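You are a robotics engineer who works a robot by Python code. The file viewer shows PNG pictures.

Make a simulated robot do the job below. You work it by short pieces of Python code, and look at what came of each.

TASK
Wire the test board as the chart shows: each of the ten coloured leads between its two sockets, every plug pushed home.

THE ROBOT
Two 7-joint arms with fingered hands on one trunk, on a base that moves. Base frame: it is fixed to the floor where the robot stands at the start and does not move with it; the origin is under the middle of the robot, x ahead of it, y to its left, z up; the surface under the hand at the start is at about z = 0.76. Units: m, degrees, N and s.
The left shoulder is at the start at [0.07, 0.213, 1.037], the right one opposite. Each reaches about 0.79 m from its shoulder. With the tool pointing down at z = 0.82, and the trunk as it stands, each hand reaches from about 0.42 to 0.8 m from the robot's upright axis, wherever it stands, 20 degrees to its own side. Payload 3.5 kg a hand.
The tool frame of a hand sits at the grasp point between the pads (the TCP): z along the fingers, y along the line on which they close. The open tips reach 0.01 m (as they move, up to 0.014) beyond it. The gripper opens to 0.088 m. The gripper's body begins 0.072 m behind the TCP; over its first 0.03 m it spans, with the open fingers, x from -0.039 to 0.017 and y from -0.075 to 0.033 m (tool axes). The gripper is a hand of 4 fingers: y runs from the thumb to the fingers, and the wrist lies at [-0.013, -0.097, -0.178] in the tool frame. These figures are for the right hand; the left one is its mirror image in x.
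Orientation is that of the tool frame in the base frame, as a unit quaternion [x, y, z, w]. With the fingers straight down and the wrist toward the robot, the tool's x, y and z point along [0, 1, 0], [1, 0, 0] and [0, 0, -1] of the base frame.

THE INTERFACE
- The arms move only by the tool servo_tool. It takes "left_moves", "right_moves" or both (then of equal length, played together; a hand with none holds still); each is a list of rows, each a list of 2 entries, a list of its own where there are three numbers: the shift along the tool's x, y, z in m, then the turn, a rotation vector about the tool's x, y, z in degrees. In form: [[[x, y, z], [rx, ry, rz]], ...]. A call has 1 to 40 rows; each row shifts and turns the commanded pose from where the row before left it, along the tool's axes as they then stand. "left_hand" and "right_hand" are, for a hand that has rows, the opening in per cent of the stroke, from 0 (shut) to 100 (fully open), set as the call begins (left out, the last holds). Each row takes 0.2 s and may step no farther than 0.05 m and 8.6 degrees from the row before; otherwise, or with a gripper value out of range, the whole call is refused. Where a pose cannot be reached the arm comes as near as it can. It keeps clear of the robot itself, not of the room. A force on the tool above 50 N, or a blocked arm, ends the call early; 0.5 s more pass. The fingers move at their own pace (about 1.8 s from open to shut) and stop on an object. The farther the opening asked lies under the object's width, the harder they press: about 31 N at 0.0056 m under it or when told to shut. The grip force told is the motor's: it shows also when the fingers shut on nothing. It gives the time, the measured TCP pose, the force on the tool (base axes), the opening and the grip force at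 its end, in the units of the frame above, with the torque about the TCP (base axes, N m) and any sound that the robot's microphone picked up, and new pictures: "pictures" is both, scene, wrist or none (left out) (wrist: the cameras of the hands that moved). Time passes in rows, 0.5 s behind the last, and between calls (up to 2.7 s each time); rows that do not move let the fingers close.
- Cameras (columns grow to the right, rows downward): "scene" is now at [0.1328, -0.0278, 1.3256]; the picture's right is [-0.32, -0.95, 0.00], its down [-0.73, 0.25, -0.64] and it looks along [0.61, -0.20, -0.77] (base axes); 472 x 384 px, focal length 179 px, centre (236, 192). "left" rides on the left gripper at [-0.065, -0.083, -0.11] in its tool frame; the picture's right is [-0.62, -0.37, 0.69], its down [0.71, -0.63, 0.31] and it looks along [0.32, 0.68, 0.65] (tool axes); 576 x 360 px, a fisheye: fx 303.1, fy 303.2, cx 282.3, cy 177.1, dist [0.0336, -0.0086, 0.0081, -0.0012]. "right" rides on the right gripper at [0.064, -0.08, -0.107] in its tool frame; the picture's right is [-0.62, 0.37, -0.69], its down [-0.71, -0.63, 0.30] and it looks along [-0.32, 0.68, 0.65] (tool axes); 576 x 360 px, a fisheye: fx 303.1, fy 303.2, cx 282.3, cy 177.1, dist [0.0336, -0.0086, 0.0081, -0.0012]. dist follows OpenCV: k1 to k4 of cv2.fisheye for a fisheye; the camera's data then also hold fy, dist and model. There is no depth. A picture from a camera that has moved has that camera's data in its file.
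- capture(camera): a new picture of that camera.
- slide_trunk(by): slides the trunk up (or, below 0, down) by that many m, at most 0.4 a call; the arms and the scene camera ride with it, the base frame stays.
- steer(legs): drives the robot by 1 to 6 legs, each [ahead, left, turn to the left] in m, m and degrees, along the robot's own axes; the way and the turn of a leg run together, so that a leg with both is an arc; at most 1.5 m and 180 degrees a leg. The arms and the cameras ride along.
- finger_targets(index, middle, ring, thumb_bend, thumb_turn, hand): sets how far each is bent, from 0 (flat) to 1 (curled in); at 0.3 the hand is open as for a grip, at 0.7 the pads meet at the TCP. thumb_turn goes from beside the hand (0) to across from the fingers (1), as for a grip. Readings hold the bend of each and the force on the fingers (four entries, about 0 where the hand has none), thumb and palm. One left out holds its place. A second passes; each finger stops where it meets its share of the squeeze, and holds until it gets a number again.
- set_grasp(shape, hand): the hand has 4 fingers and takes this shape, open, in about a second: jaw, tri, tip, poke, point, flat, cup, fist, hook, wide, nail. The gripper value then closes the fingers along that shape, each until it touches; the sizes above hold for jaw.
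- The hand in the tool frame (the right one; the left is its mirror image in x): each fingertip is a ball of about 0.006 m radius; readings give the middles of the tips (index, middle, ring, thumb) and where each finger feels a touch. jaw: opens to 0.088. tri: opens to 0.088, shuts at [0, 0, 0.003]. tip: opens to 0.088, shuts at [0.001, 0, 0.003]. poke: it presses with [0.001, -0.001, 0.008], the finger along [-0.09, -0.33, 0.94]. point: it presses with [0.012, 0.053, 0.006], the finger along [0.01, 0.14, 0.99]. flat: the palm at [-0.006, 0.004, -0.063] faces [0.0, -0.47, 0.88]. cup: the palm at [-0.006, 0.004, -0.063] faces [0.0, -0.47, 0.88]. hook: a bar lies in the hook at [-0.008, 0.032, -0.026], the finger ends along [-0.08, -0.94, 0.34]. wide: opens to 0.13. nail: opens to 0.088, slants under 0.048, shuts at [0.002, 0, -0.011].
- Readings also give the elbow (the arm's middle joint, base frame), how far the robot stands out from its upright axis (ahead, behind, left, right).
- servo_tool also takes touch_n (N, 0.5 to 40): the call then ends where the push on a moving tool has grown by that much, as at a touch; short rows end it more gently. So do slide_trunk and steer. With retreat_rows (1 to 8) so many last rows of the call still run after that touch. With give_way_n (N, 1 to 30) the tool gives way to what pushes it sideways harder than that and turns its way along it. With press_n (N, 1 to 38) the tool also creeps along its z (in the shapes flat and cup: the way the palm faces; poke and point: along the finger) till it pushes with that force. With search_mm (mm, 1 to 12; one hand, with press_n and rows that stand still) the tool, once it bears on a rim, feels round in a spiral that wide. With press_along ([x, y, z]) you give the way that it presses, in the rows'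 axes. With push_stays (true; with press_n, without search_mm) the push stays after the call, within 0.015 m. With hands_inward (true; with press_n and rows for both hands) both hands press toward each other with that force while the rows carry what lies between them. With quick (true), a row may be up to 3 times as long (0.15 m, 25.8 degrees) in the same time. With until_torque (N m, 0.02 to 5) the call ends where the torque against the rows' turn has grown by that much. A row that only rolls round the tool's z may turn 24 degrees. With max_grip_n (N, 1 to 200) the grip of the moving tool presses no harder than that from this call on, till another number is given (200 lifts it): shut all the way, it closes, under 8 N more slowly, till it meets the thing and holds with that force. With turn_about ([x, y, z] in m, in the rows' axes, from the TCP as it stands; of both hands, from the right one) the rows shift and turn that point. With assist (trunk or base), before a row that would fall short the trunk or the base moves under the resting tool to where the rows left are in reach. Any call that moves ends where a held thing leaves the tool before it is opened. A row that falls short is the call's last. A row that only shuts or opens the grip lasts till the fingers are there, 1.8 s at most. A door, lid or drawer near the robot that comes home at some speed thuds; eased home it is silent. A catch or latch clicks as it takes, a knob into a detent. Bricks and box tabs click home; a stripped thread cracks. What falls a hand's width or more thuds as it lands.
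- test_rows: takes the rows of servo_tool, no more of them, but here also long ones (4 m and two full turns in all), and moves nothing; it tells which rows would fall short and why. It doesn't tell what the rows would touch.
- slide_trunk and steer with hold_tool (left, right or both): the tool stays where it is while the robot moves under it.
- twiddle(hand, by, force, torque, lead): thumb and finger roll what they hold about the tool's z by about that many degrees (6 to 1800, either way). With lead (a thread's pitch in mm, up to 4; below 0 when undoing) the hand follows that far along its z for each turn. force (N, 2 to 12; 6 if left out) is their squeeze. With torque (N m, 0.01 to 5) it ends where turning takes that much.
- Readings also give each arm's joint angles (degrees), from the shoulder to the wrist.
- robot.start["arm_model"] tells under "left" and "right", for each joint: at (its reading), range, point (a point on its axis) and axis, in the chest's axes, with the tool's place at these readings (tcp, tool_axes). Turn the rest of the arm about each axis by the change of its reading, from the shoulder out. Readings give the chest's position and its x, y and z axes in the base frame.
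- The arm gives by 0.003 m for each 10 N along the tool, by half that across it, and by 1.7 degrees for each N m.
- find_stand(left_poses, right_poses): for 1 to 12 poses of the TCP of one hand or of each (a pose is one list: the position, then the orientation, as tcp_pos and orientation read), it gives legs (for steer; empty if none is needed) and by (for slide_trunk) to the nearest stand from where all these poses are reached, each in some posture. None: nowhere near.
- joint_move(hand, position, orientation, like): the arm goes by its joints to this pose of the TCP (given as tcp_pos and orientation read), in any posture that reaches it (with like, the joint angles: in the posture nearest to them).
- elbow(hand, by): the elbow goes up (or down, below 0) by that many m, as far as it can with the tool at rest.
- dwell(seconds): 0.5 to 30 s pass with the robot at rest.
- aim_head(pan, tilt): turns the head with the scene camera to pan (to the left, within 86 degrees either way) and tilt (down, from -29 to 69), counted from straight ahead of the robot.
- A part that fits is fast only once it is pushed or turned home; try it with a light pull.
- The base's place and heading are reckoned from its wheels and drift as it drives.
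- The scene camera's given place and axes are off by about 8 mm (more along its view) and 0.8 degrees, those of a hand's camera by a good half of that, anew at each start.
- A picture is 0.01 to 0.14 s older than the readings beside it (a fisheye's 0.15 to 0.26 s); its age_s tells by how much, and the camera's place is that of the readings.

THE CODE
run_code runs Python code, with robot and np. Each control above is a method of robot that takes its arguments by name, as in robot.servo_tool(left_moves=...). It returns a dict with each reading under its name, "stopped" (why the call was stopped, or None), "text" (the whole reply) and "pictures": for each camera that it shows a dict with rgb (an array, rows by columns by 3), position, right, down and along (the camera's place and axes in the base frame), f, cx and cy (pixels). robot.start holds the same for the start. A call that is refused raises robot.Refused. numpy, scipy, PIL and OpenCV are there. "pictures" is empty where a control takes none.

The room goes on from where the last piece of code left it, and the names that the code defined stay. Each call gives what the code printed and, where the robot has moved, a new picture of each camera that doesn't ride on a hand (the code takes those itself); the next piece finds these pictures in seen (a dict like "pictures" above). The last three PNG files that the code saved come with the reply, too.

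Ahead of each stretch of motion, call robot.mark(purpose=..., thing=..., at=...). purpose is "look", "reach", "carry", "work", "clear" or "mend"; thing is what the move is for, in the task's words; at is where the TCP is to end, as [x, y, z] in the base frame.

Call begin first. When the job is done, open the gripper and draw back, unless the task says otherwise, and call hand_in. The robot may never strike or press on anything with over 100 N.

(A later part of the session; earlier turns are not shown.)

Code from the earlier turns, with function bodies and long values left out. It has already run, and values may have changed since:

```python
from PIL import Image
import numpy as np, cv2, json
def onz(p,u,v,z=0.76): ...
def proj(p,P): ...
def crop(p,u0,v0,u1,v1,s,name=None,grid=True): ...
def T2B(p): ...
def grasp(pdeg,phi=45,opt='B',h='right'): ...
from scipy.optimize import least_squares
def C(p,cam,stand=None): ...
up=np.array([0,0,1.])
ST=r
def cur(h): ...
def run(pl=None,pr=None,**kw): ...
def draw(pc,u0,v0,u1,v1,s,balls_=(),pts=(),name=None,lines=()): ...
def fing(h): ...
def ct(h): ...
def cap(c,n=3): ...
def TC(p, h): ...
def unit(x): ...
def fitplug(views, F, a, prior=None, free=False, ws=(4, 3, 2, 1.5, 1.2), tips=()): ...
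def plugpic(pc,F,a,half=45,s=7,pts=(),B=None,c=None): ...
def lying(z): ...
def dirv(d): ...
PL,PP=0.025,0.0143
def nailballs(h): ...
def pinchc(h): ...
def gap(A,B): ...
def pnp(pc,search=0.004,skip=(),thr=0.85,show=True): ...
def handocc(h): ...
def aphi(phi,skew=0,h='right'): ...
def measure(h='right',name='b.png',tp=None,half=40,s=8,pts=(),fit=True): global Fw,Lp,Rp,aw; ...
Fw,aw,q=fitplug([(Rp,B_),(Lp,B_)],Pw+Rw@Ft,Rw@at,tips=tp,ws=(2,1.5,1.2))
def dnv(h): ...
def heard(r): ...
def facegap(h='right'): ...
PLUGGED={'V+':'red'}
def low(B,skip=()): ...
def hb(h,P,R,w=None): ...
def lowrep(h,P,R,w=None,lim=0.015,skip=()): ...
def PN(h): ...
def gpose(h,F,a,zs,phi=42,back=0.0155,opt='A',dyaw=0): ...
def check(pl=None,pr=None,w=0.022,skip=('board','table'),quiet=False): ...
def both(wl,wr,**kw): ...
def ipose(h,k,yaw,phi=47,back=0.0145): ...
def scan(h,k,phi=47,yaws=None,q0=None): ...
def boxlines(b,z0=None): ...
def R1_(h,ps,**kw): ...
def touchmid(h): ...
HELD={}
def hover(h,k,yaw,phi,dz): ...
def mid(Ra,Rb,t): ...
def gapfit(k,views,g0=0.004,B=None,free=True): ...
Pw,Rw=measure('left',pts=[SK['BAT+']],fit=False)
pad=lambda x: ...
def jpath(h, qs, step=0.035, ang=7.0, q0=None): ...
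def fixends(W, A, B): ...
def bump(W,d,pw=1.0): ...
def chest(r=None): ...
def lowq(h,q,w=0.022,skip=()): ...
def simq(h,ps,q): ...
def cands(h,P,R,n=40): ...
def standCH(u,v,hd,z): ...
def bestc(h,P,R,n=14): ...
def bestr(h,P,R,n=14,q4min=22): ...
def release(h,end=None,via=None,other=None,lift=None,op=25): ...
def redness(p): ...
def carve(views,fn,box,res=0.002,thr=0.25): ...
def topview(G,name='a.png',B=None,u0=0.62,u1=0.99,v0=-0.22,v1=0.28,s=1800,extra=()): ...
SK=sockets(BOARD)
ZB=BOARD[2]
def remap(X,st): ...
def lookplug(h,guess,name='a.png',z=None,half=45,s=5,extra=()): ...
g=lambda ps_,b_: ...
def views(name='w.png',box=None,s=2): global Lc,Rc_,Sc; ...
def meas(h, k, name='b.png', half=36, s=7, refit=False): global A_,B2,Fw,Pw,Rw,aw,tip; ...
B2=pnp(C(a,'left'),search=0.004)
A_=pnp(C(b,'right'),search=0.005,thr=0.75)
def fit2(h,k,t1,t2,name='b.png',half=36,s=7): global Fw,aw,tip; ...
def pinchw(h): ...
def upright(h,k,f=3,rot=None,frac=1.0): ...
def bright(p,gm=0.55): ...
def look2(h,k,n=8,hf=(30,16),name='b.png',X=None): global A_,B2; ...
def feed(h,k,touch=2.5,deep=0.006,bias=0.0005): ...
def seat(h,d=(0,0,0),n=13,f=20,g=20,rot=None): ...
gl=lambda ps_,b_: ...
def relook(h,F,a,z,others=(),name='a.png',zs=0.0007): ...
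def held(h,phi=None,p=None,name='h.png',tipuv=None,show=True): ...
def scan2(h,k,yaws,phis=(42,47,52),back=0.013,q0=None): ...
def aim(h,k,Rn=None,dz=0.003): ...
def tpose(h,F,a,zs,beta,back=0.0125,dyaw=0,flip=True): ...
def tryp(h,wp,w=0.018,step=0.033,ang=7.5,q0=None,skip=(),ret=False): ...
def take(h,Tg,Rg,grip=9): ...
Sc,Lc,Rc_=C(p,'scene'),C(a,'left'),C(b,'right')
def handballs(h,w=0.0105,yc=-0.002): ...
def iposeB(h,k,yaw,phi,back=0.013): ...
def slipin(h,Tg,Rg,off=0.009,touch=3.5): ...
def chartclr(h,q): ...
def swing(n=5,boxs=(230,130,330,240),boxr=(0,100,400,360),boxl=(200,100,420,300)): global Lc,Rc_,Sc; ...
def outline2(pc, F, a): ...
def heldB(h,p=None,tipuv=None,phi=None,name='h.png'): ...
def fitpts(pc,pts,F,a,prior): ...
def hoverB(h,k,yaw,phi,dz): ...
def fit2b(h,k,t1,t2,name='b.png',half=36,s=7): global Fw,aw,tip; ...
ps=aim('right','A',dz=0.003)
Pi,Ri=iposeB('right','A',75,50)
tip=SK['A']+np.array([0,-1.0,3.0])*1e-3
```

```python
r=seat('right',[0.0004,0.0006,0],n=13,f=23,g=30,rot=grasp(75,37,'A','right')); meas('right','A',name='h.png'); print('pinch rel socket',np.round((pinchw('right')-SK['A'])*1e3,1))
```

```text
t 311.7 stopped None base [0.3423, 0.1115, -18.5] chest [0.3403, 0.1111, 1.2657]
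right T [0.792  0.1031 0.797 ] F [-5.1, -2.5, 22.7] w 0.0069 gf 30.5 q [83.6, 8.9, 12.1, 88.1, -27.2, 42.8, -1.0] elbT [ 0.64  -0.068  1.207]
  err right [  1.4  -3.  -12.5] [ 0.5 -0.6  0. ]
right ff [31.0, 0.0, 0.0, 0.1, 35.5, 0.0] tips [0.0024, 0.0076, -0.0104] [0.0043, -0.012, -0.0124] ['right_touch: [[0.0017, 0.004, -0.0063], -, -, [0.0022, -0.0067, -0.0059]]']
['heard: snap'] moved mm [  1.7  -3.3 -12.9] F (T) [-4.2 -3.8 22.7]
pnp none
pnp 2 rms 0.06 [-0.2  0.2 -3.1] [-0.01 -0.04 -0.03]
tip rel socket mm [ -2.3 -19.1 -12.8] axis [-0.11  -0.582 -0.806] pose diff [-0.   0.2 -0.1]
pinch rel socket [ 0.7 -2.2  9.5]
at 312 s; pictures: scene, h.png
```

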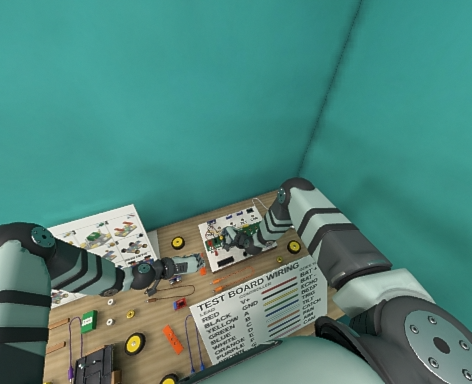

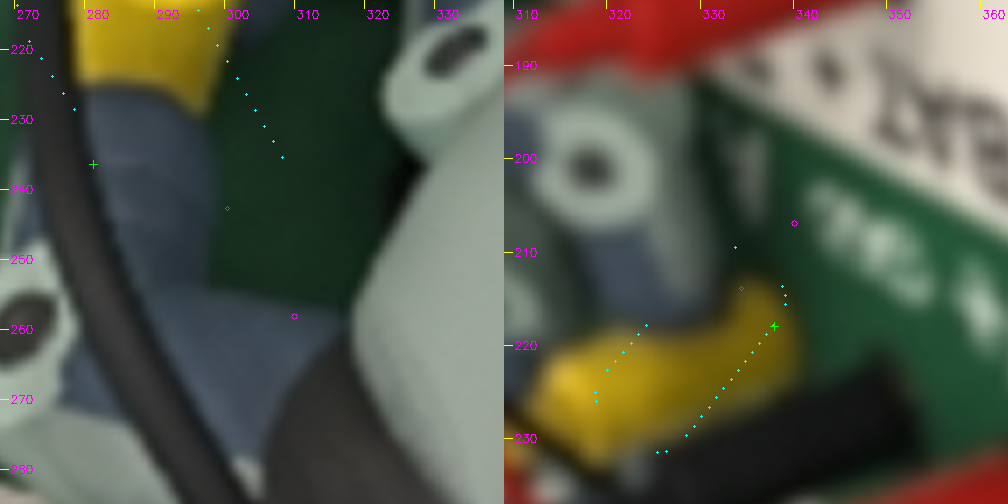

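```python
PLUGGED['A']='yellow'; ZP=ZB+0.0056
p=cap('scene',5); Sp=pnp(C(p,'scene')); X0=onz(Sp,245.8,225,ZP)
F2,a2,q=fitplug([(Sp,None)],X0+0.0125*dirv(-90),dirv(-90),prior=lying(ZP),ws=(2,1.5,1.2)); print(F2,np.degrees(np.arctan2(a2[1],a2[0])),q)
Image.fromarray(np.hstack([plugpic(Sp,F2,a2,15,15),crop(p,200,205,275,255,9)])).save('a.png')
for phi in (15,20,25,30):
    Tg,Rg=gpose('right',F2,a2,ZB,phi,back=0.016,opt='B'); b_=hb('right',Tg,Rg,0.022); print(phi,'cam',np.round(b_[12],3),lowrep('right',Tg,Rg,0.022,lim=0.04),'arm %.3f'%bestr('right',Tg,Rg,6)[0])
def scanB(h,k,yaws,phis=(35,44,53),backs=(0.026,0.018,0.010)):
    for yaw in yaws:
        t=''
        for phi,bk in zip(phis,backs):
            P_,R_=iposeB(h,k,yaw,phi,bk); L_=low(hb(h,P_,R_,0.012),('table','board',k)); m=min(L_,key=lambda x:L_[x][0]); t+=' | %d: %s %.3f (%d)'%(phi,m,*L_[m])
        c,q=bestr(h,*iposeB(h,k,yaw,44,0.018),8); print(k,yaw,t,'arm %.3f'%c,np.round(q) if q is not None else None)
scanB('right','ECHO',(60,75,90,105,120))
```

```text
pnp 1 rms 0.00 [-0.1  0.  -0. ] [-0.01 -0.01  0.  ]
[ 0.81222255 -0.03649537  0.80151946] -88.81316369508002 [(32, 32)]
15 cam [0.725 0.068 0.885 0.017] {'board': (-0.0, 17), 'sPAN': (0.036, 29), 'sTILT': (0.03, 29), 'table': (0.036, 17)} arm 0.109
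20 cam [0.725 0.075 0.877 0.017] {'board': (-0.001, 17), 'sPAN': (0.035, 29), 'sTILT': (0.03, 29), 'table': (0.036, 17), 'BAT-': (0.031, 12)} arm 0.112
25 cam [0.725 0.081 0.868 0.017] {'board': (-0.001, 17), 'sPAN': (0.034, 29), 'sTILT': (0.029, 29), 'table': (0.036, 17), 'BAT-': (0.021, 12)} arm 0.112
30 cam [0.725 0.086 0.859 0.017] {'board': (-0.001, 17), 'sPAN': (0.033, 29), 'sTILT': (0.029, 29), 'bat': (0.038, 12), 'table': (0.036, 17), 'BAT-': (0.011, 12)} arm 0.110
ECHO 60  | 35: sonar 0.014 (25) | 44: sonar 0.011 (25) | 53: sonar 0.011 (25) arm 0.089 [ 83. -18. -12.  78.  -5.  51.  65.]
ECHO 75  | 35: sonar 0.011 (25) | 44: sonar 0.007 (26) | 53: sonar 0.004 (26) arm 0.059 [ 71.  23.  38.  71. -25.  21. -16.]
ECHO 90  | 35: sPAN 0.008 (11) | 44: sonar 0.002 (26) | 53: sonar -0.002 (26) arm 0.076 [ 74.  16.  21.  59. -36.   7.  -8.]
ECHO 105  | 35: sPAN 0.004 (11) | 44: sonar -0.001 (26) | 53: sonar -0.004 (26) arm 0.054 [ 66.  12.  17.  35. -46. -14.  -2.]
ECHO 120  | 35: sPAN 0.004 (11) | 44: sonar -0.000 (26) | 53: sonar -0.003 (26) arm -1.000 None
at 312 s; pictures: a.png
```

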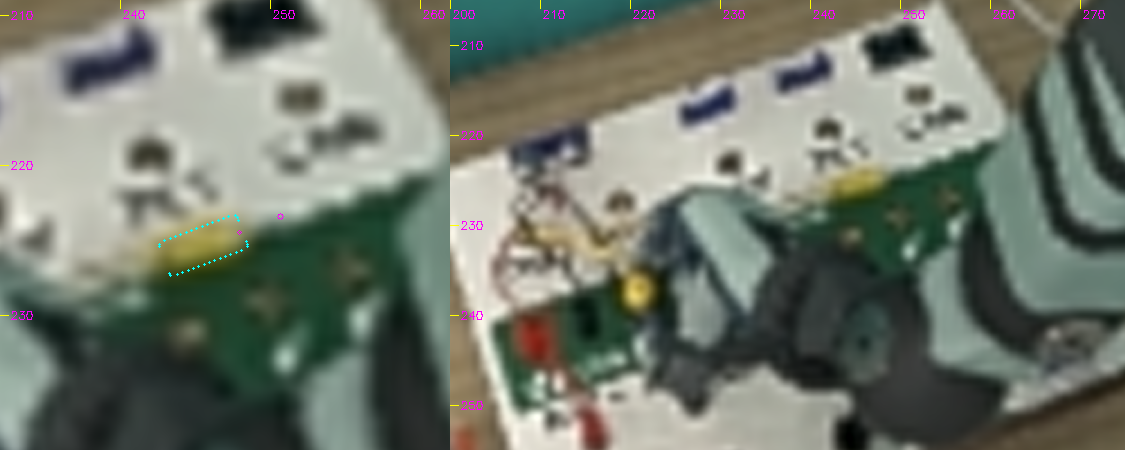

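```python
Tg,Rg=gpose('right',F2,a2,ZB,23,back=0.016,opt='B'); Hv=Tg+0.035*up; P,R=cur('right')
ps=release('right',end=(Hv+0.006*up,Rg),via=[(P-0.03*R[:,2]+np.array([0,-0.008,0.022]),R),(np.array([0.797,0.02,0.858]),g(84,8))])+[(Hv,Rg),(Hv,Rg)]
check(pr=ps,skip=('board','table','A'))
r=run(pr=ps,right_hand=25); fing('right'); robot.mark(purpose='reach',thing='yellow lead, second plug',at=list(T2B(Tg)))
Lp=pnp(C(cap('left'),'left'))
F2,a2,dP=relook('right',F2,a2,ZP); views(box=(180,185,300,275))
```

```text
t 312.5 stopped None base [0.3424, 0.1115, -18.5] chest [0.3434, 0.1084, 1.2653]
right T [0.7916 0.1034 0.7968] F [-0.3, -1.8, 2.5] w 0.0045 gf 29.4 q [84.5, 9.0, 12.1, 89.6, -26.7, 43.1, -1.1] elbT [ 0.639 -0.072  1.208]
  err right [-0.5  0.3 -9.7] [-0.4  0.5  0.2]
right ff [26.4, 0.1, 0.0, 0.0, 26.3, 0.1] tips [0.0025, 0.0077, -0.0098] [0.0031, -0.0111, -0.011] ['right_touch: [[0.0024, 0.0053, -0.0048], -, -, [0.0018, -0.0074, -0.0067]]']
right 18 rows; near: {'BAT-': 0.005} end q [ 98. -11.   7.  90.  31.  27.   5.] 
arm gap 0.075
t 317.2 stopped None base [0.3423, 0.1115, -18.5] chest [0.3442, 0.1095, 1.2655]
right T [ 0.813  -0.0248  0.8268] F [0.0, -0.3, -0.3] w 0.0229 gf 0.0 q [98.0, -11.3, 7.1, 91.2, 31.7, 27.9, 5.2] elbT [0.649 0.032 1.279]
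  err right [-1.   1.9 -1.2] [ 0.1 -0.1 -0.4]
right ff [0.0, 0.1, 0.1, 0.1, 0.0, 0.0] tips [0.002, 0.0169, -0.01] [0.0022, -0.0178, -0.0113] []
pnp 3 rms 0.11 [ 0.2 -0.  -1.8] [-0.01 -0.04 -0.02]
pnp 8 rms 0.07 [-0.4 -0.3 -1.8] [ 0.3  -0.03 -0.06]
[ 0.8083 -0.0304  0.8056] yaw -90.4 az -0.10 [(31, 31)] pose diff [-1.2  2.3  1.2]
at 317 s; pictures: scene, a.png, w.png
```

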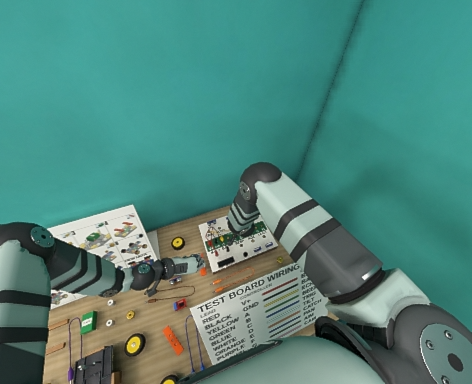

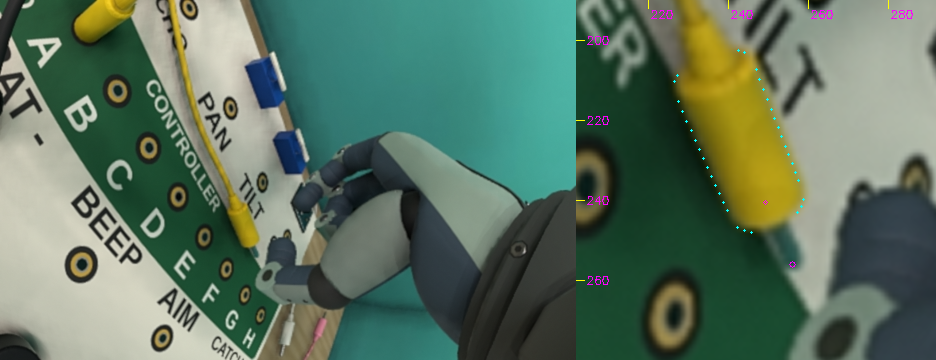

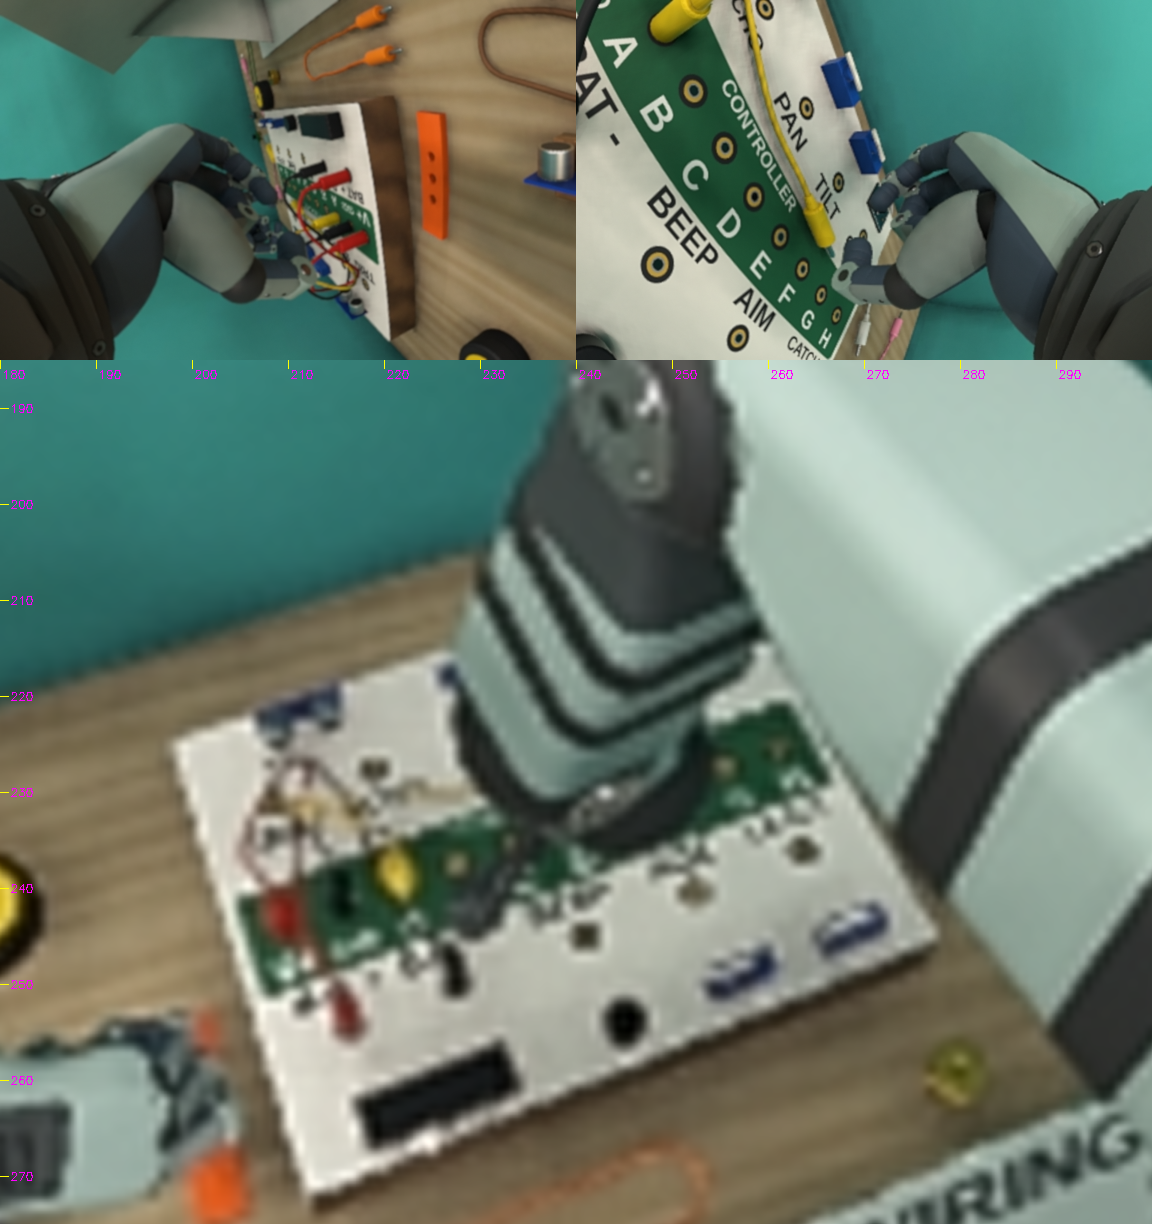

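```python
Rp=pnp(Rc_); 
F3,a3,q=fitplug([(Rp,None),(Sp,None)],np.array([0.812,-0.036,ZP]),dirv(-89),prior=lambda F,a:[(F[2]-ZB-0.0058)/0.0001,a[2]/0.01],free=True,ws=(3,2,1.5,1.2)); print(F3,np.degrees(np.arctan2(a3[1],a3[0])),a3[2],q)
# the standing yellow plug and the standing black/red ones give the size directly
for k in ('A',):
    print(k,fitplug([(Rp,None)],SK[k]+0.0005*up,-up,prior=lambda F,a:list((F-SK[k])[:2]/0.0002)+list(a[:2]/0.03),free=True,ws=(3,2,1.5)))
Image.fromarray(np.hstack([plugpic(Rp,F3,a3,35,7),plugpic(Rp,SK['A']+0.0005*up,-up,35,7)])).save('a.png')
```

```text
pnp 8 rms 0.06 [-0.4 -0.3 -1.8] [ 0.3  -0.03 -0.06]
r,L [0.00590596 0.02470592]
[ 0.81176654 -0.03523779  0.80173464] -95.80826526729335 -0.002351091977883899 [(32, 32), (32, 32)]
r,L [0.00625484 0.02340992]
A (array([0.78869269, 0.1029842 , 0.79640263]), array([ 0.00176474, -0.01827019, -0.99983153]), [(24, 24)])
at 317 s; pictures: a.png
```

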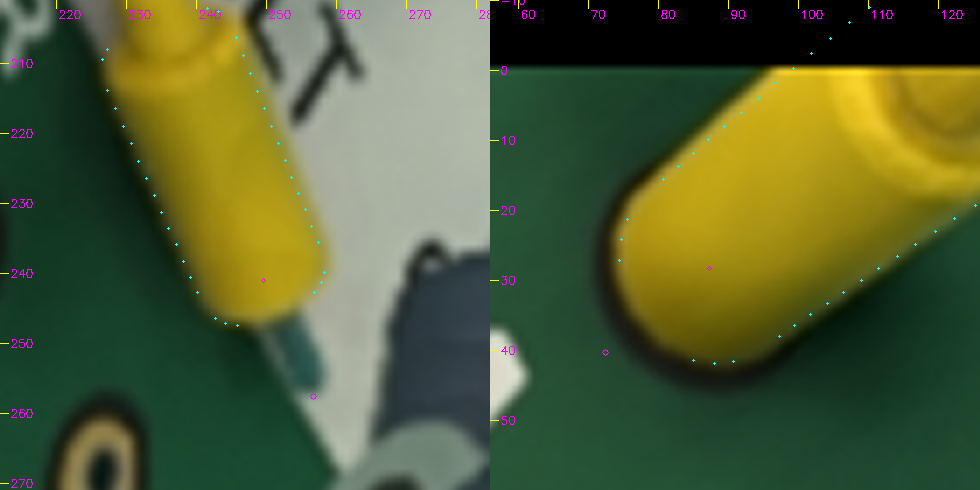

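```python
PR=0.0058; F2,a2=F3,a3
Tg,Rg=gpose('right',F2,a2,ZB,25,back=0.016,opt='B'); Tg=Tg-np.r_[dP[:2],0]*0.8
ok=take('right',Tg,Rg,grip=10)
if ok: b=cap('right'); heldB('right',b,phi=25)
```

```text
t 319.8 stopped stopped in row 9 (right hand): the force on the tool changed by as much as was asked; the commanded pose now lies on the row's line, as far along as the tool got base [0.3423, 0.1115, -18.5] chest [0.344, 0.1095, 1.2675]
right T [ 0.8162 -0.0258  0.794 ] F [0.6, -0.2, 0.6] w 0.0228 gf 0.0 q [88.9, -10.7, 10.6, 78.7, 40.2, 23.0, 6.4] elbT [0.646 0.029 1.234]
  err right [0.5 2.1 8.7] [-0.1  0.1  0.3]
touch z of pinch 0.8028 vs plan 0.8021
right ff [0.2, 0.1, 0.0, 0.0, 0.0, 0.1] tips [0.0016, 0.0176, -0.011] [0.0022, -0.0178, -0.0113] []
t 321.7 stopped None base [0.3423, 0.1115, -18.5] chest [0.3436, 0.1098, 1.2675]
right T [ 0.8169 -0.0281  0.7947] F [-1.7, 1.0, 3.6] w 0.0082 gf 8.3 q [88.7, -10.7, 10.5, 78.4, 40.0, 22.9, 6.3] elbT [0.645 0.033 1.232]
  err right [ 0.8 -2.3  0.7] [0. 0. 0.]
right ff [7.1, 0.0, 0.0, 0.0, 5.9, 0.1] tips [0.0033, 0.008, -0.0103] [0.002, -0.0133, -0.0124] ['right_touch: [[0.0021, 0.0041, -0.0092], -, -, [0.0021, -0.0078, -0.011]]']
phiB 49.8 skew 27.3 off 1.2 along -0.3 [(18, 18)]
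at 322 s; pictures: scene, h.png
```

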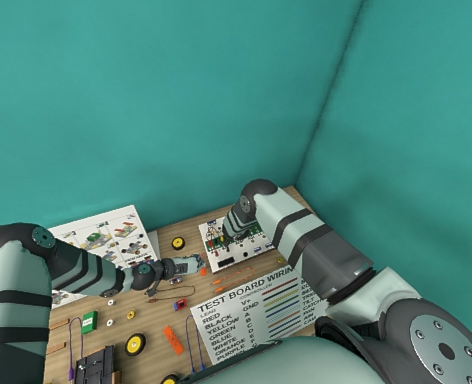

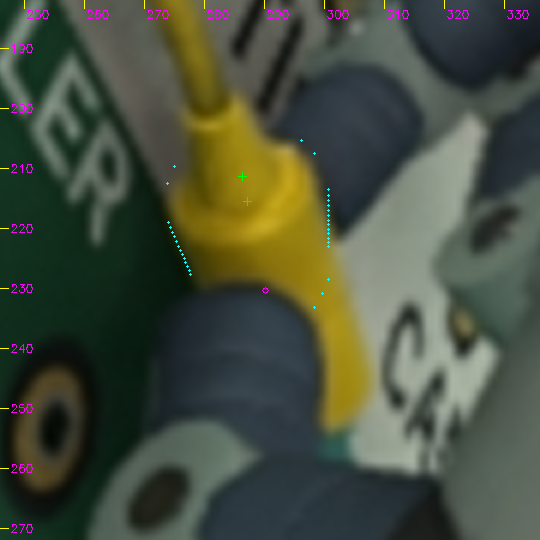

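```python
def heldB(h,p=None,tipuv=None,phi=None,name='h.png',along=0.016,ws=(2.5,2,1.5,1.2),pts=None):
    p=p or cap(h); t=np.array(ST[h+'_fingertips']); ln=unit(t[0]-t[3]); c=touchmid(h); c=pinchc(h) if c is None else (c+pinchc(h))/2
    if phi is None: F,a=HELD[h][:2]; along=(F-c)@a
    else: a=aphi(180-phi,0,h); F=c+along*a
    b=nailballs(h); b[:,1]+=c[1]+0.004; pc=TC(p,h); n0=unit(np.cross(ln,a))
    pr=lambda F,a:[((F-((F-c)@a)*a)-c)@ln/0.0005,(a@ln)/0.07,(F-c)@unit(np.cross(ln,a))/0.0015,((F-c)@a-along)/0.003]
    if pts: F,a,e=fitpts(pc,pts,F,a,pr); print(e)
    F,a,q=fitplug([(pc,b)],F,a,pr,ws=ws,tips=[(pc,*tipuv)] if tipuv else ())
    f=F-c; n=unit(np.cross(ln,a)); n=n*np.sign(n[2]); HELD[h]=(F,a,c)
    print('phiB %.1f skew %.1f off %.1f along %.1f'%(np.degrees(np.arctan2(a[2],abs(a[0]))),np.degrees(np.arcsin(a[1])),f@n*1e3,f@a*1e3),q)
    im=plugpic(pc,F,a,45,6,B=b,c=proj(pc,c+0.004*a),pts=[F-PL*a,F-(PL+0.008)*a])
    if name: Image.fromarray(im).save(name)
heldB('right',b,phi=25,pts=[(-PL,(286.5,214)),(-PL-0.008,(282,200.5))])
P,R=cur('right'); Ph,Rh=hoverB('right','ECHO',63,38,0.012); print(Ph,lowrep('right',Ph,Rh,0.012,lim=0.03))
wp=[(P,R),(P+0.015*up,R),(np.array([0.825,-0.005,0.845]),g(80,5)),(np.array([0.838,0.03,0.848]),g(69,36)),(Ph+np.array([-0.010,-0.03,0.008]),Rh),(Ph+0.006*up,Rh)]
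pr,Q=tryp('right',wp,w=0.012,step=0.017,ang=6,ret=True,skip=('board',)); pr+=[(Ph+0.003*up,Rh),(Ph,Rh),(Ph,Rh)]
```

```text
[ 0.  -0.9  0.   0.8 -0.2 -1.3  0.2  0.1  0. ]
phiB 26.0 skew 1.1 off 0.9 along 13.9 [(16, 15)]
[0.85797867 0.10534247 0.82723814] {'board': (0.025, 44), 'sonar': (0.021, 25), 'sPAN': (0.025, 44), 'A': (0.024, 19)}
18 rows {'chart': 0.073} {} end [ 80.  14.  22.  80. -30.  42.   5.] lim [ 68.  12. 125.  49.  44.  73. 165.] dq 6
at 322 s; pictures: h.png
```

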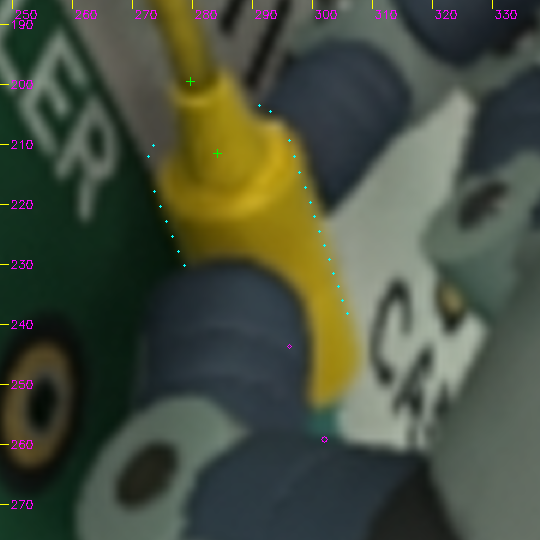

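```python
F,a,c=HELD['right']; HELD['right']=(F+0.002*a,a,c); Ph,Rh=hoverB('right','ECHO',63,38,0.011)
wp=[(P,R),(P+0.015*up,R),(np.array([0.825,-0.005,0.845]),g(80,5)),(np.array([0.838,0.03,0.848]),g(69,36)),(Ph+np.array([-0.010,-0.03,0.008]),Rh),(Ph+0.006*up,Rh)]
pr,Q=tryp('right',wp,w=0.012,step=0.017,ang=6,ret=True,skip=('board',)); pr+=[(Ph+0.003*up,Rh),(Ph,Rh),(Ph,Rh)]
robot.mark(purpose='carry',thing='yellow lead, second plug to ECHO',at=list(T2B(Ph)))
r=run(pr=pr); fing('right'); print(heard(r)); meas('right','ECHO',name='h.png'); look2('right','ECHO',n=5,name='a.png',X=tip,hf=(36,22))
```

```text
18 rows {'chart': 0.073} {} end [ 80.  14.  22.  80. -30.  42.   5.] lim [ 68.  12. 125.  49.  44.  73. 165.] dq 6 
t 326.1 stopped None base [0.3423, 0.1115, -18.5] chest [0.3442, 0.1098, 1.2685]
right T [0.8567 0.1065 0.8268] F [-1.0, 0.4, 0.0] w 0.0068 gf 4.3 q [79.0, 13.5, 20.8, 78.9, -30.8, 42.5, 5.5] elbT [ 0.632 -0.088  1.184]
  err right [-1.4  0.7 -1.4] [0.2 0.1 0.1]
right ff [4.5, 0.0, 0.0, 0.0, 4.5, 0.1] tips [0.0036, 0.0084, -0.0097] [0.0019, -0.0117, -0.0114] ['right_touch: [[0.0025, 0.0039, -0.008], -, -, [0.0033, -0.0064, -0.0109]]']
[]
pnp 1 rms 0.01 [-0.4  0.6 -0.2] [-0.04 -0.01  0.03]
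pnp 2 rms 0.13 [-0.  -0.1 -0.3] [0.02 0.   0.12]
tip rel socket mm [-2.   0.8  8.7] axis [-0.078 -0.191 -0.978] pose diff [-0.6 -0.  -0.9]
pnp 1 rms 0.01 [-0.4  0.6 -0.2] [-0.04 -0.01  0.03]
pnp 2 rms 0.13 [-0.  -0.1 -0.3] [ 0.02 -0.    0.13]
at 326 s; pictures: scene, h.png, a.png
```

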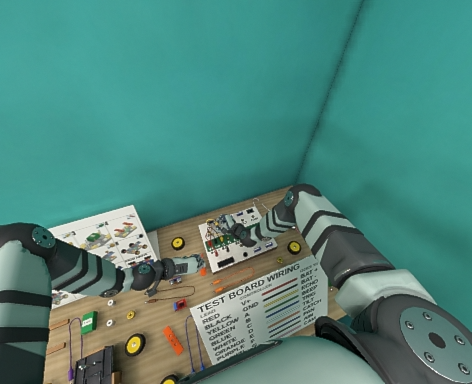

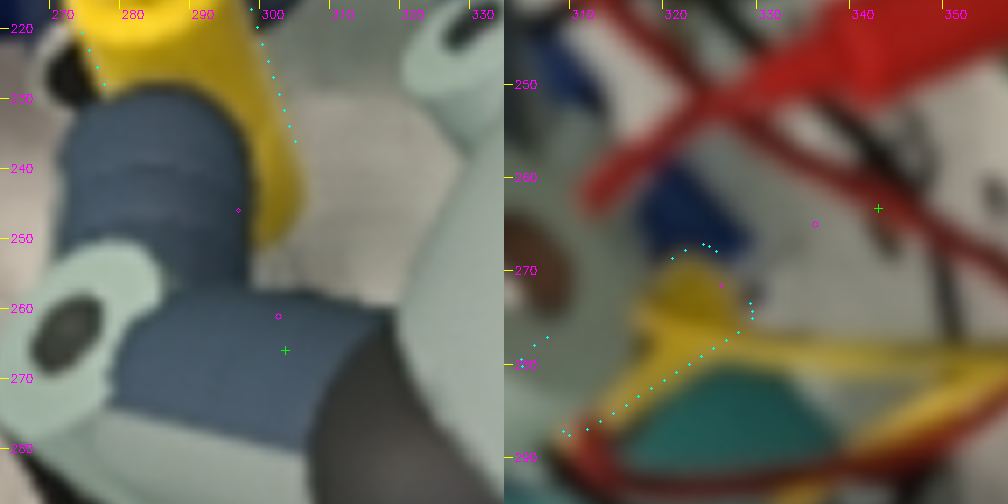

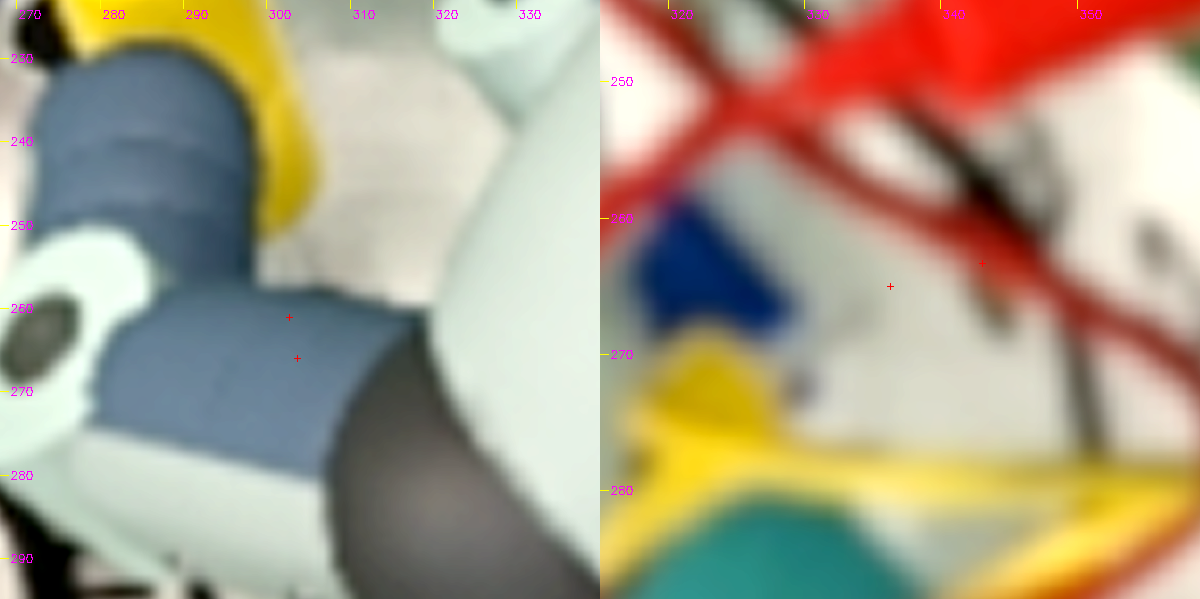

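```python
def fit2c(h,k,t1=None,t2=None,pts1=(),pts2=(),name='b.png',half=36,s=7,ws=(2,1.5,1.2),obs=True):
    global Fw,aw,tip
    cw=pinchw(h); B_=handocc(h); ln=Rw@unit(np.array(ST[h+'_fingertips'][0])-np.array(ST[h+'_fingertips'][3]))
    pr=lambda F,a:list((F-((F-cw)@a)*a-cw)/0.001)+[(a@ln)/0.1]
    obsv=[(A_,s_,uv) for s_,uv in list(pts1)+([(PP,t1)] if t1 else [])]+[(B2,s_,uv) for s_,uv in list(pts2)+([(PP,t2)] if t2 else [])]
    if obsv:
        def res(x):
            F_=x[:3]; a_=unit(x[3:6]); return np.concatenate([(proj(p_,F_+s_*a_)-np.array(uv))/0.5 for p_,s_,uv in obsv]+[np.array(pr(F_,a_)),[np.linalg.norm(x[3:6])-1],(F_-Fw)/0.005])
        s_=least_squares(res,np.r_[Fw,aw],x_scale=[1e-3]*3+[0.05]*3); Fw,aw=s_.x[:3],unit(s_.x[3:6]); print('pts tip',np.round((Fw+PP*aw-SK[k])*1e3,1),np.round(aw,3),np.round(s_.fun[:2*len(obsv)]*0.5,1))
    Bo=B_[np.linalg.norm(B_[:,:3]-cw,axis=1)>0.0]; Bo=Bo*np.array([1,1,1,0.85])
    Fw,aw,q=fitplug([(A_,Bo)]+([(B2,B_)] if obs else []),Fw,aw,ws=ws,tips=([(A_,*t1)] if t1 else [])+([(B2,*t2)] if t2 else []),prior=pr); tip=Fw+PP*aw
    b=Rw.T@aw; print('fit tip',np.round((tip-SK[k])*1e3,1),'axis',np.round(aw,3),'phi %.1f skew %.1f'%(np.degrees(np.arctan2(b[2],abs(b[0]))),np.degrees(np.arcsin(b[1]))),'along %.1f'%((Fw-cw)@aw*1e3),q)
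    HELD[h]=(Rw.T@(Fw-Pw),b,Rw.T@(cw-Pw))
    ims=[plugpic(p,Fw,aw,hf,s*half/hf,B=Bo,pts=[SK[k],Fw-PL*aw,Fw-(PL+0.008)*aw],c=proj(p,Fw-0.006*aw)) for p,hf in ((A_,half*1.25),(B2,half*0.75))]; n=min(i.shape[0] for i in ims)
    Image.fromarray(np.hstack([i[:n] for i in ims])).save(name)
fit2c('right','ECHO',t2=(335,266.4))
```

```text
pts tip [-0.5  0.2 10.3] [-0.061 -0.202 -0.977] [ 0. -0.]
fit tip [-0.9  0.7 10.5] axis [-0.066 -0.205 -0.977] phi 25.6 skew 2.1 along 14.1 [(7, 7), (7, 7)]
at 326 s; pictures: b.png
```

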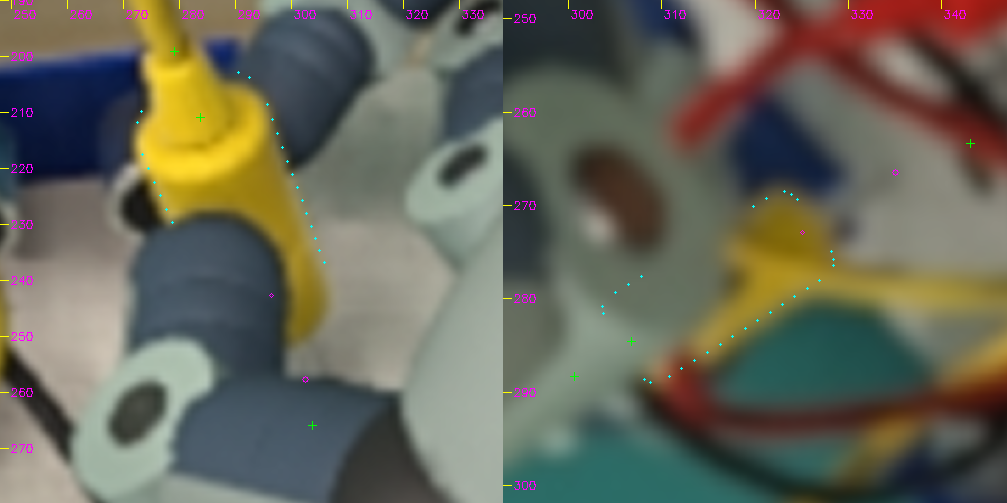

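```python
Pi,Ri=iposeB('right','ECHO',63,50); robot.mark(purpose='work',thing='yellow lead, second plug into ECHO',at=list(T2B(Pi)))
ps=aim('right','ECHO',dz=0.003); r=run(pr=ps); fing('right'); meas('right','ECHO',name='h.png'); look2('right','ECHO',n=5,name='a.png',X=tip,hf=(24,14)); print(A_.get('socks'),B2.get('socks'))
draw(A_,150,120,480,360,3,pts=[SK[k] for k in SK],name='b.png');
```

```text
t 327.3 stopped None base [0.3423, 0.1115, -18.5] chest [0.3443, 0.1098, 1.2685]
right T [0.8589 0.1045 0.8196] F [0.4, -0.3, -0.1] w 0.0068 gf 4.3 q [77.5, 13.1, 20.9, 76.3, -30.7, 41.6, 6.1] elbT [ 0.628 -0.088  1.178]
  err right [ 1.5 -0.9  0.3] [-0.  -0.1 -0. ]
right ff [4.3, 0.0, 0.0, 0.1, 4.5, 0.0] tips [0.0036, 0.0084, -0.0097] [0.0019, -0.0117, -0.0114] ['right_touch: [[0.003, 0.0041, -0.0086], -, -, [0.0032, -0.0076, -0.0115]]']
pnp 1 rms 0.01 [-0.7  1.6 -0.4] [-0.07 -0.02  0.05]
pnp 2 rms 0.14 [ 0.  -0.1 -0.3] [0.02 0.   0.13]
tip rel socket mm [ 0.5 -0.2  2.6] axis [-0.065 -0.204 -0.977] pose diff [-1.4  1.  -1.6]
pnp 1 rms 0.01 [-0.7  1.6 -0.4] [-0.07 -0.02  0.05]
pnp 2 rms 0.15 [ 0.  -0.1 -0.4] [0.02 0.   0.15]
['C'] ['C', 'BEEP']
at 327 s; pictures: scene, h.png, a.png, b.png
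```

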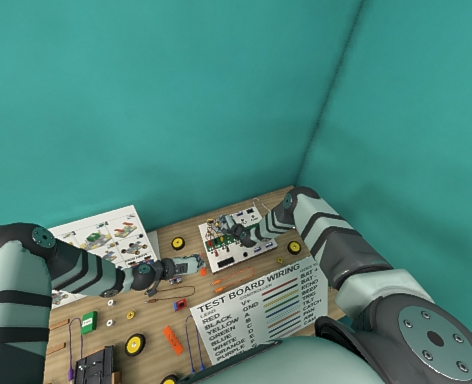

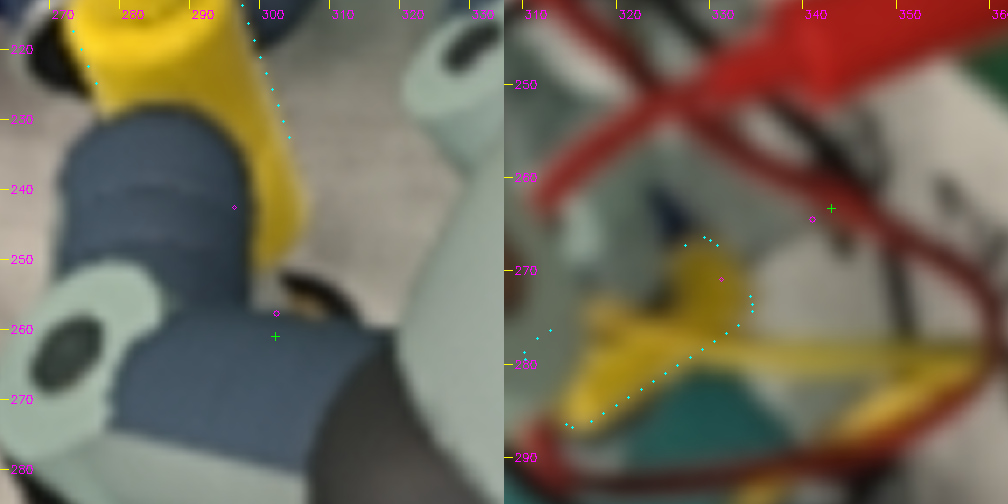

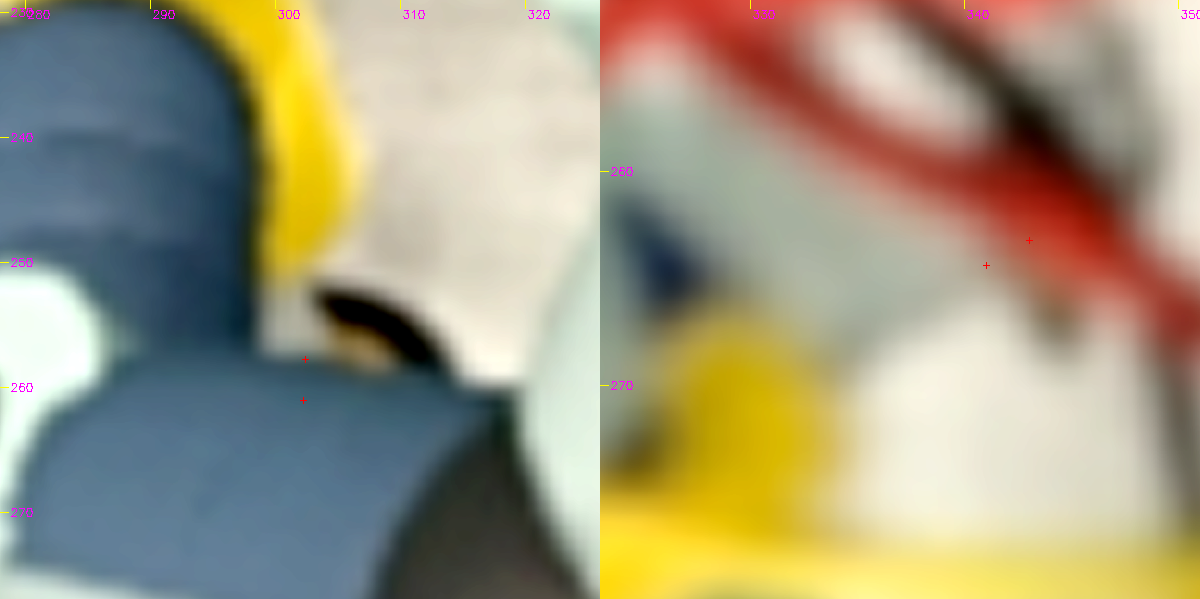

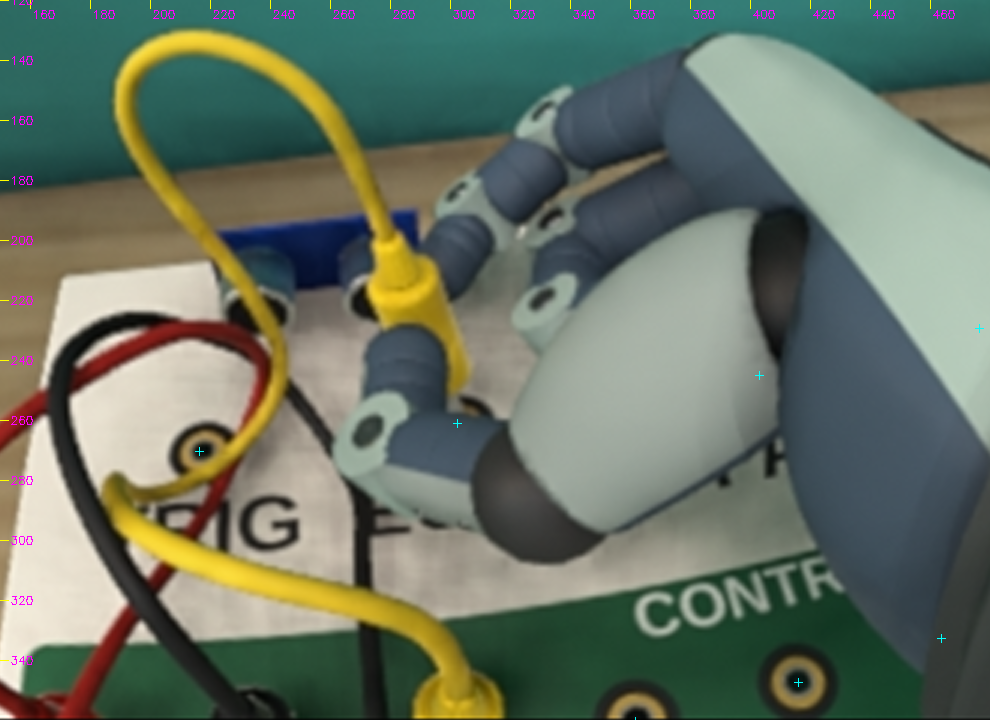

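```python
tip=SK['ECHO']+np.array([0.8,0.5,2.8])*1e-3
feed('right','ECHO',touch=2,deep=0.007,bias=0.0); meas('right','ECHO',name='h.png')
```

```text
t 329.6 stopped stopped in row 9 (right hand): the force on the tool changed by as much as was asked; the commanded pose now lies on the row's line, as far along as the tool got base [0.3423, 0.1115, -18.5] chest [0.3445, 0.1097, 1.2685]
right T [0.857  0.1033 0.8142] F [2.2, 0.0, 0.2] w 0.0063 gf 6.1 q [76.8, 12.9, 20.7, 75.5, -30.9, 41.5, 6.2] elbT [ 0.628 -0.085  1.175]
  err right [-1.  -0.2  3.6] [0. 0. 0.]
tip rel socket mm [-1.2 -0.7 -2.6] F [2.2, 0.0, 0.2]
right ff [7.4, 0.0, 0.1, 0.0, 5.9, 0.1] tips [0.0033, 0.0084, -0.0106] [0.0027, -0.0114, -0.0108] ['right_touch: [[0.0007, 0.0041, -0.0068], -, -, [0.0025, -0.0078, -0.0095]]']
pnp 1 rms 0.01 [-0.6 -0.1  0.3] [ 0.01 -0.03  0.01]
pnp 2 rms 0.13 [ 0.  -0.  -0.2] [0.01 0.   0.12]
tip rel socket mm [ 0.5 -1.3 -1.5] axis [-0.065 -0.205 -0.977] pose diff [ 0.5  1.1 -0.2]
at 330 s; pictures: scene, h.png
```

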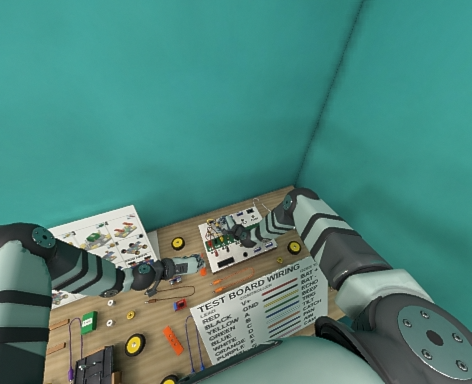

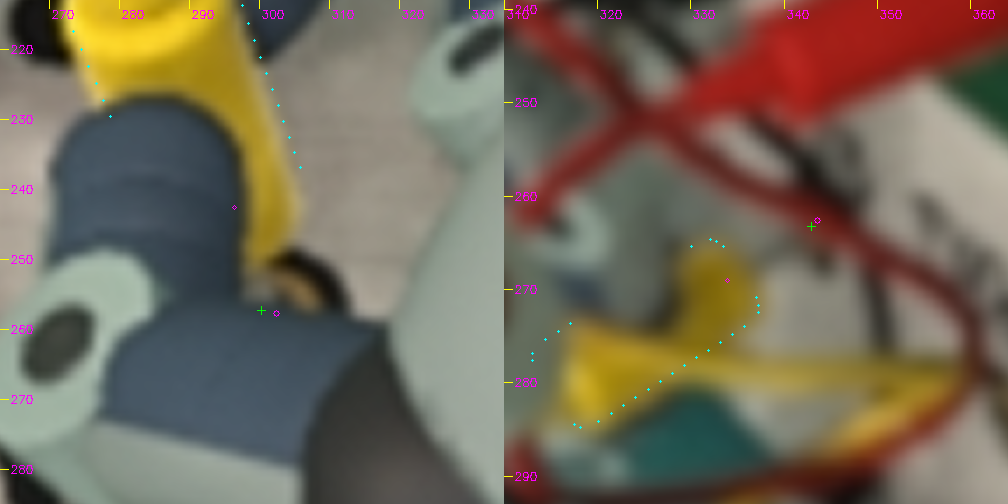

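```python
r=upright('right','ECHO',f=3,rot=grasp(63,42,'A','right')); meas('right','ECHO',name='h.png'); print('pinch rel socket',np.round((pinchw('right')-SK['ECHO'])*1e3,1))
```

```text
pinch offset mm [-2.3 -4.5  0. ] height 26.3 by touch [ -2.4  -4.2 -25.6]
t 331.5 stopped None base [0.3423, 0.1115, -18.5] chest [0.3441, 0.11, 1.2685]
right T [0.8567 0.0971 0.8114] F [-0.6, -1.3, 1.7] w 0.0065 gf 7.7 q [81.6, 12.9, 24.4, 80.9, -14.7, 42.4, 7.8] elbT [ 0.636 -0.083  1.198]
  err right [ 2.7 -0.3 -1.9] [-0.3 -0.3 -0.2]
right ff [6.9, 0.0, 0.0, 0.0, 6.5, 0.1] tips [0.0033, 0.0084, -0.0106] [0.0027, -0.0114, -0.0108] ['right_touch: [[0.0018, 0.0038, -0.0068], -, -, [0.003, -0.0092, -0.0096]]']
[] mean F (T) [0.8 0.3 2. ]
pnp 2 rms 0.05 [-0.8  0.9 -1.2] [-0.06 -0.02 -0.  ]
pnp 2 rms 0.15 [-0.  -0.1 -0.5] [0.02 0.   0.14]
tip rel socket mm [ -4.3 -10.9  -1.6] axis [-0.139 -0.358 -0.923] pose diff [-2.5  0.6  0.1]
pinch rel socket [-0.5 -0.7 24.4]
at 332 s; pictures: scene, h.png
```

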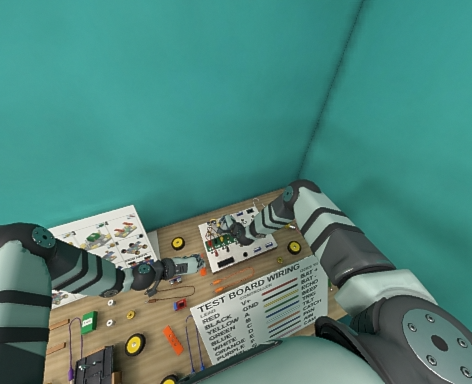

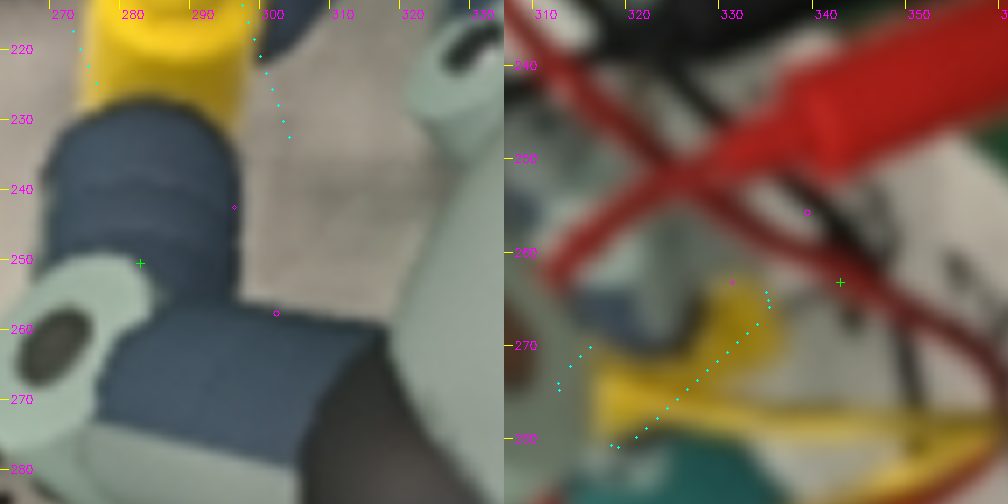

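```python
r=seat('right',[0.0,0.0,0],n=13,f=23,g=30,rot=grasp(63,38,'A','right')); meas('right','ECHO',name='h.png'); print('pinch rel socket',np.round((pinchw('right')-SK['ECHO'])*1e3,1))
```

```text
t 334.3 stopped None base [0.3423, 0.1115, -18.5] chest [0.3398, 0.112, 1.2676]
right T [0.856  0.095  0.7987] F [-4.7, -1.3, 21.2] w 0.0069 gf 30.0 q [80.2, 11.7, 25.9, 77.5, -9.4, 39.9, 9.2] elbT [ 0.637 -0.077  1.19 ]
  err right [ -0.3  -1.5 -12.3] [ 0.7 -0.3 -0.1]
right ff [30.9, 0.0, 0.0, 0.0, 34.1, 0.0] tips [0.0029, 0.0071, -0.0107] [0.0034, -0.0131, -0.0124] ['right_touch: [[0.0029, 0.0035, -0.0066], -, -, [0.0034, -0.009, -0.0071]]']
['heard: snap'] moved mm [ -0.7  -2.1 -12.7] F (T) [-4.2 -2.5 21.2]
pnp 1 rms 0.01 [-1.1  1.8 -0.4] [-0.07 -0.04  0.05]
pnp 2 rms 0.13 [-0.2 -0.1 -0.9] [ 0.01 -0.02  0.02]
tip rel socket mm [ -4.5 -13.4 -14.5] axis [-0.166 -0.399 -0.902] pose diff [-1.6  0.9 -1. ]
pinch rel socket [-0.4 -1.3 11. ]
at 334 s; pictures: scene, h.png
```

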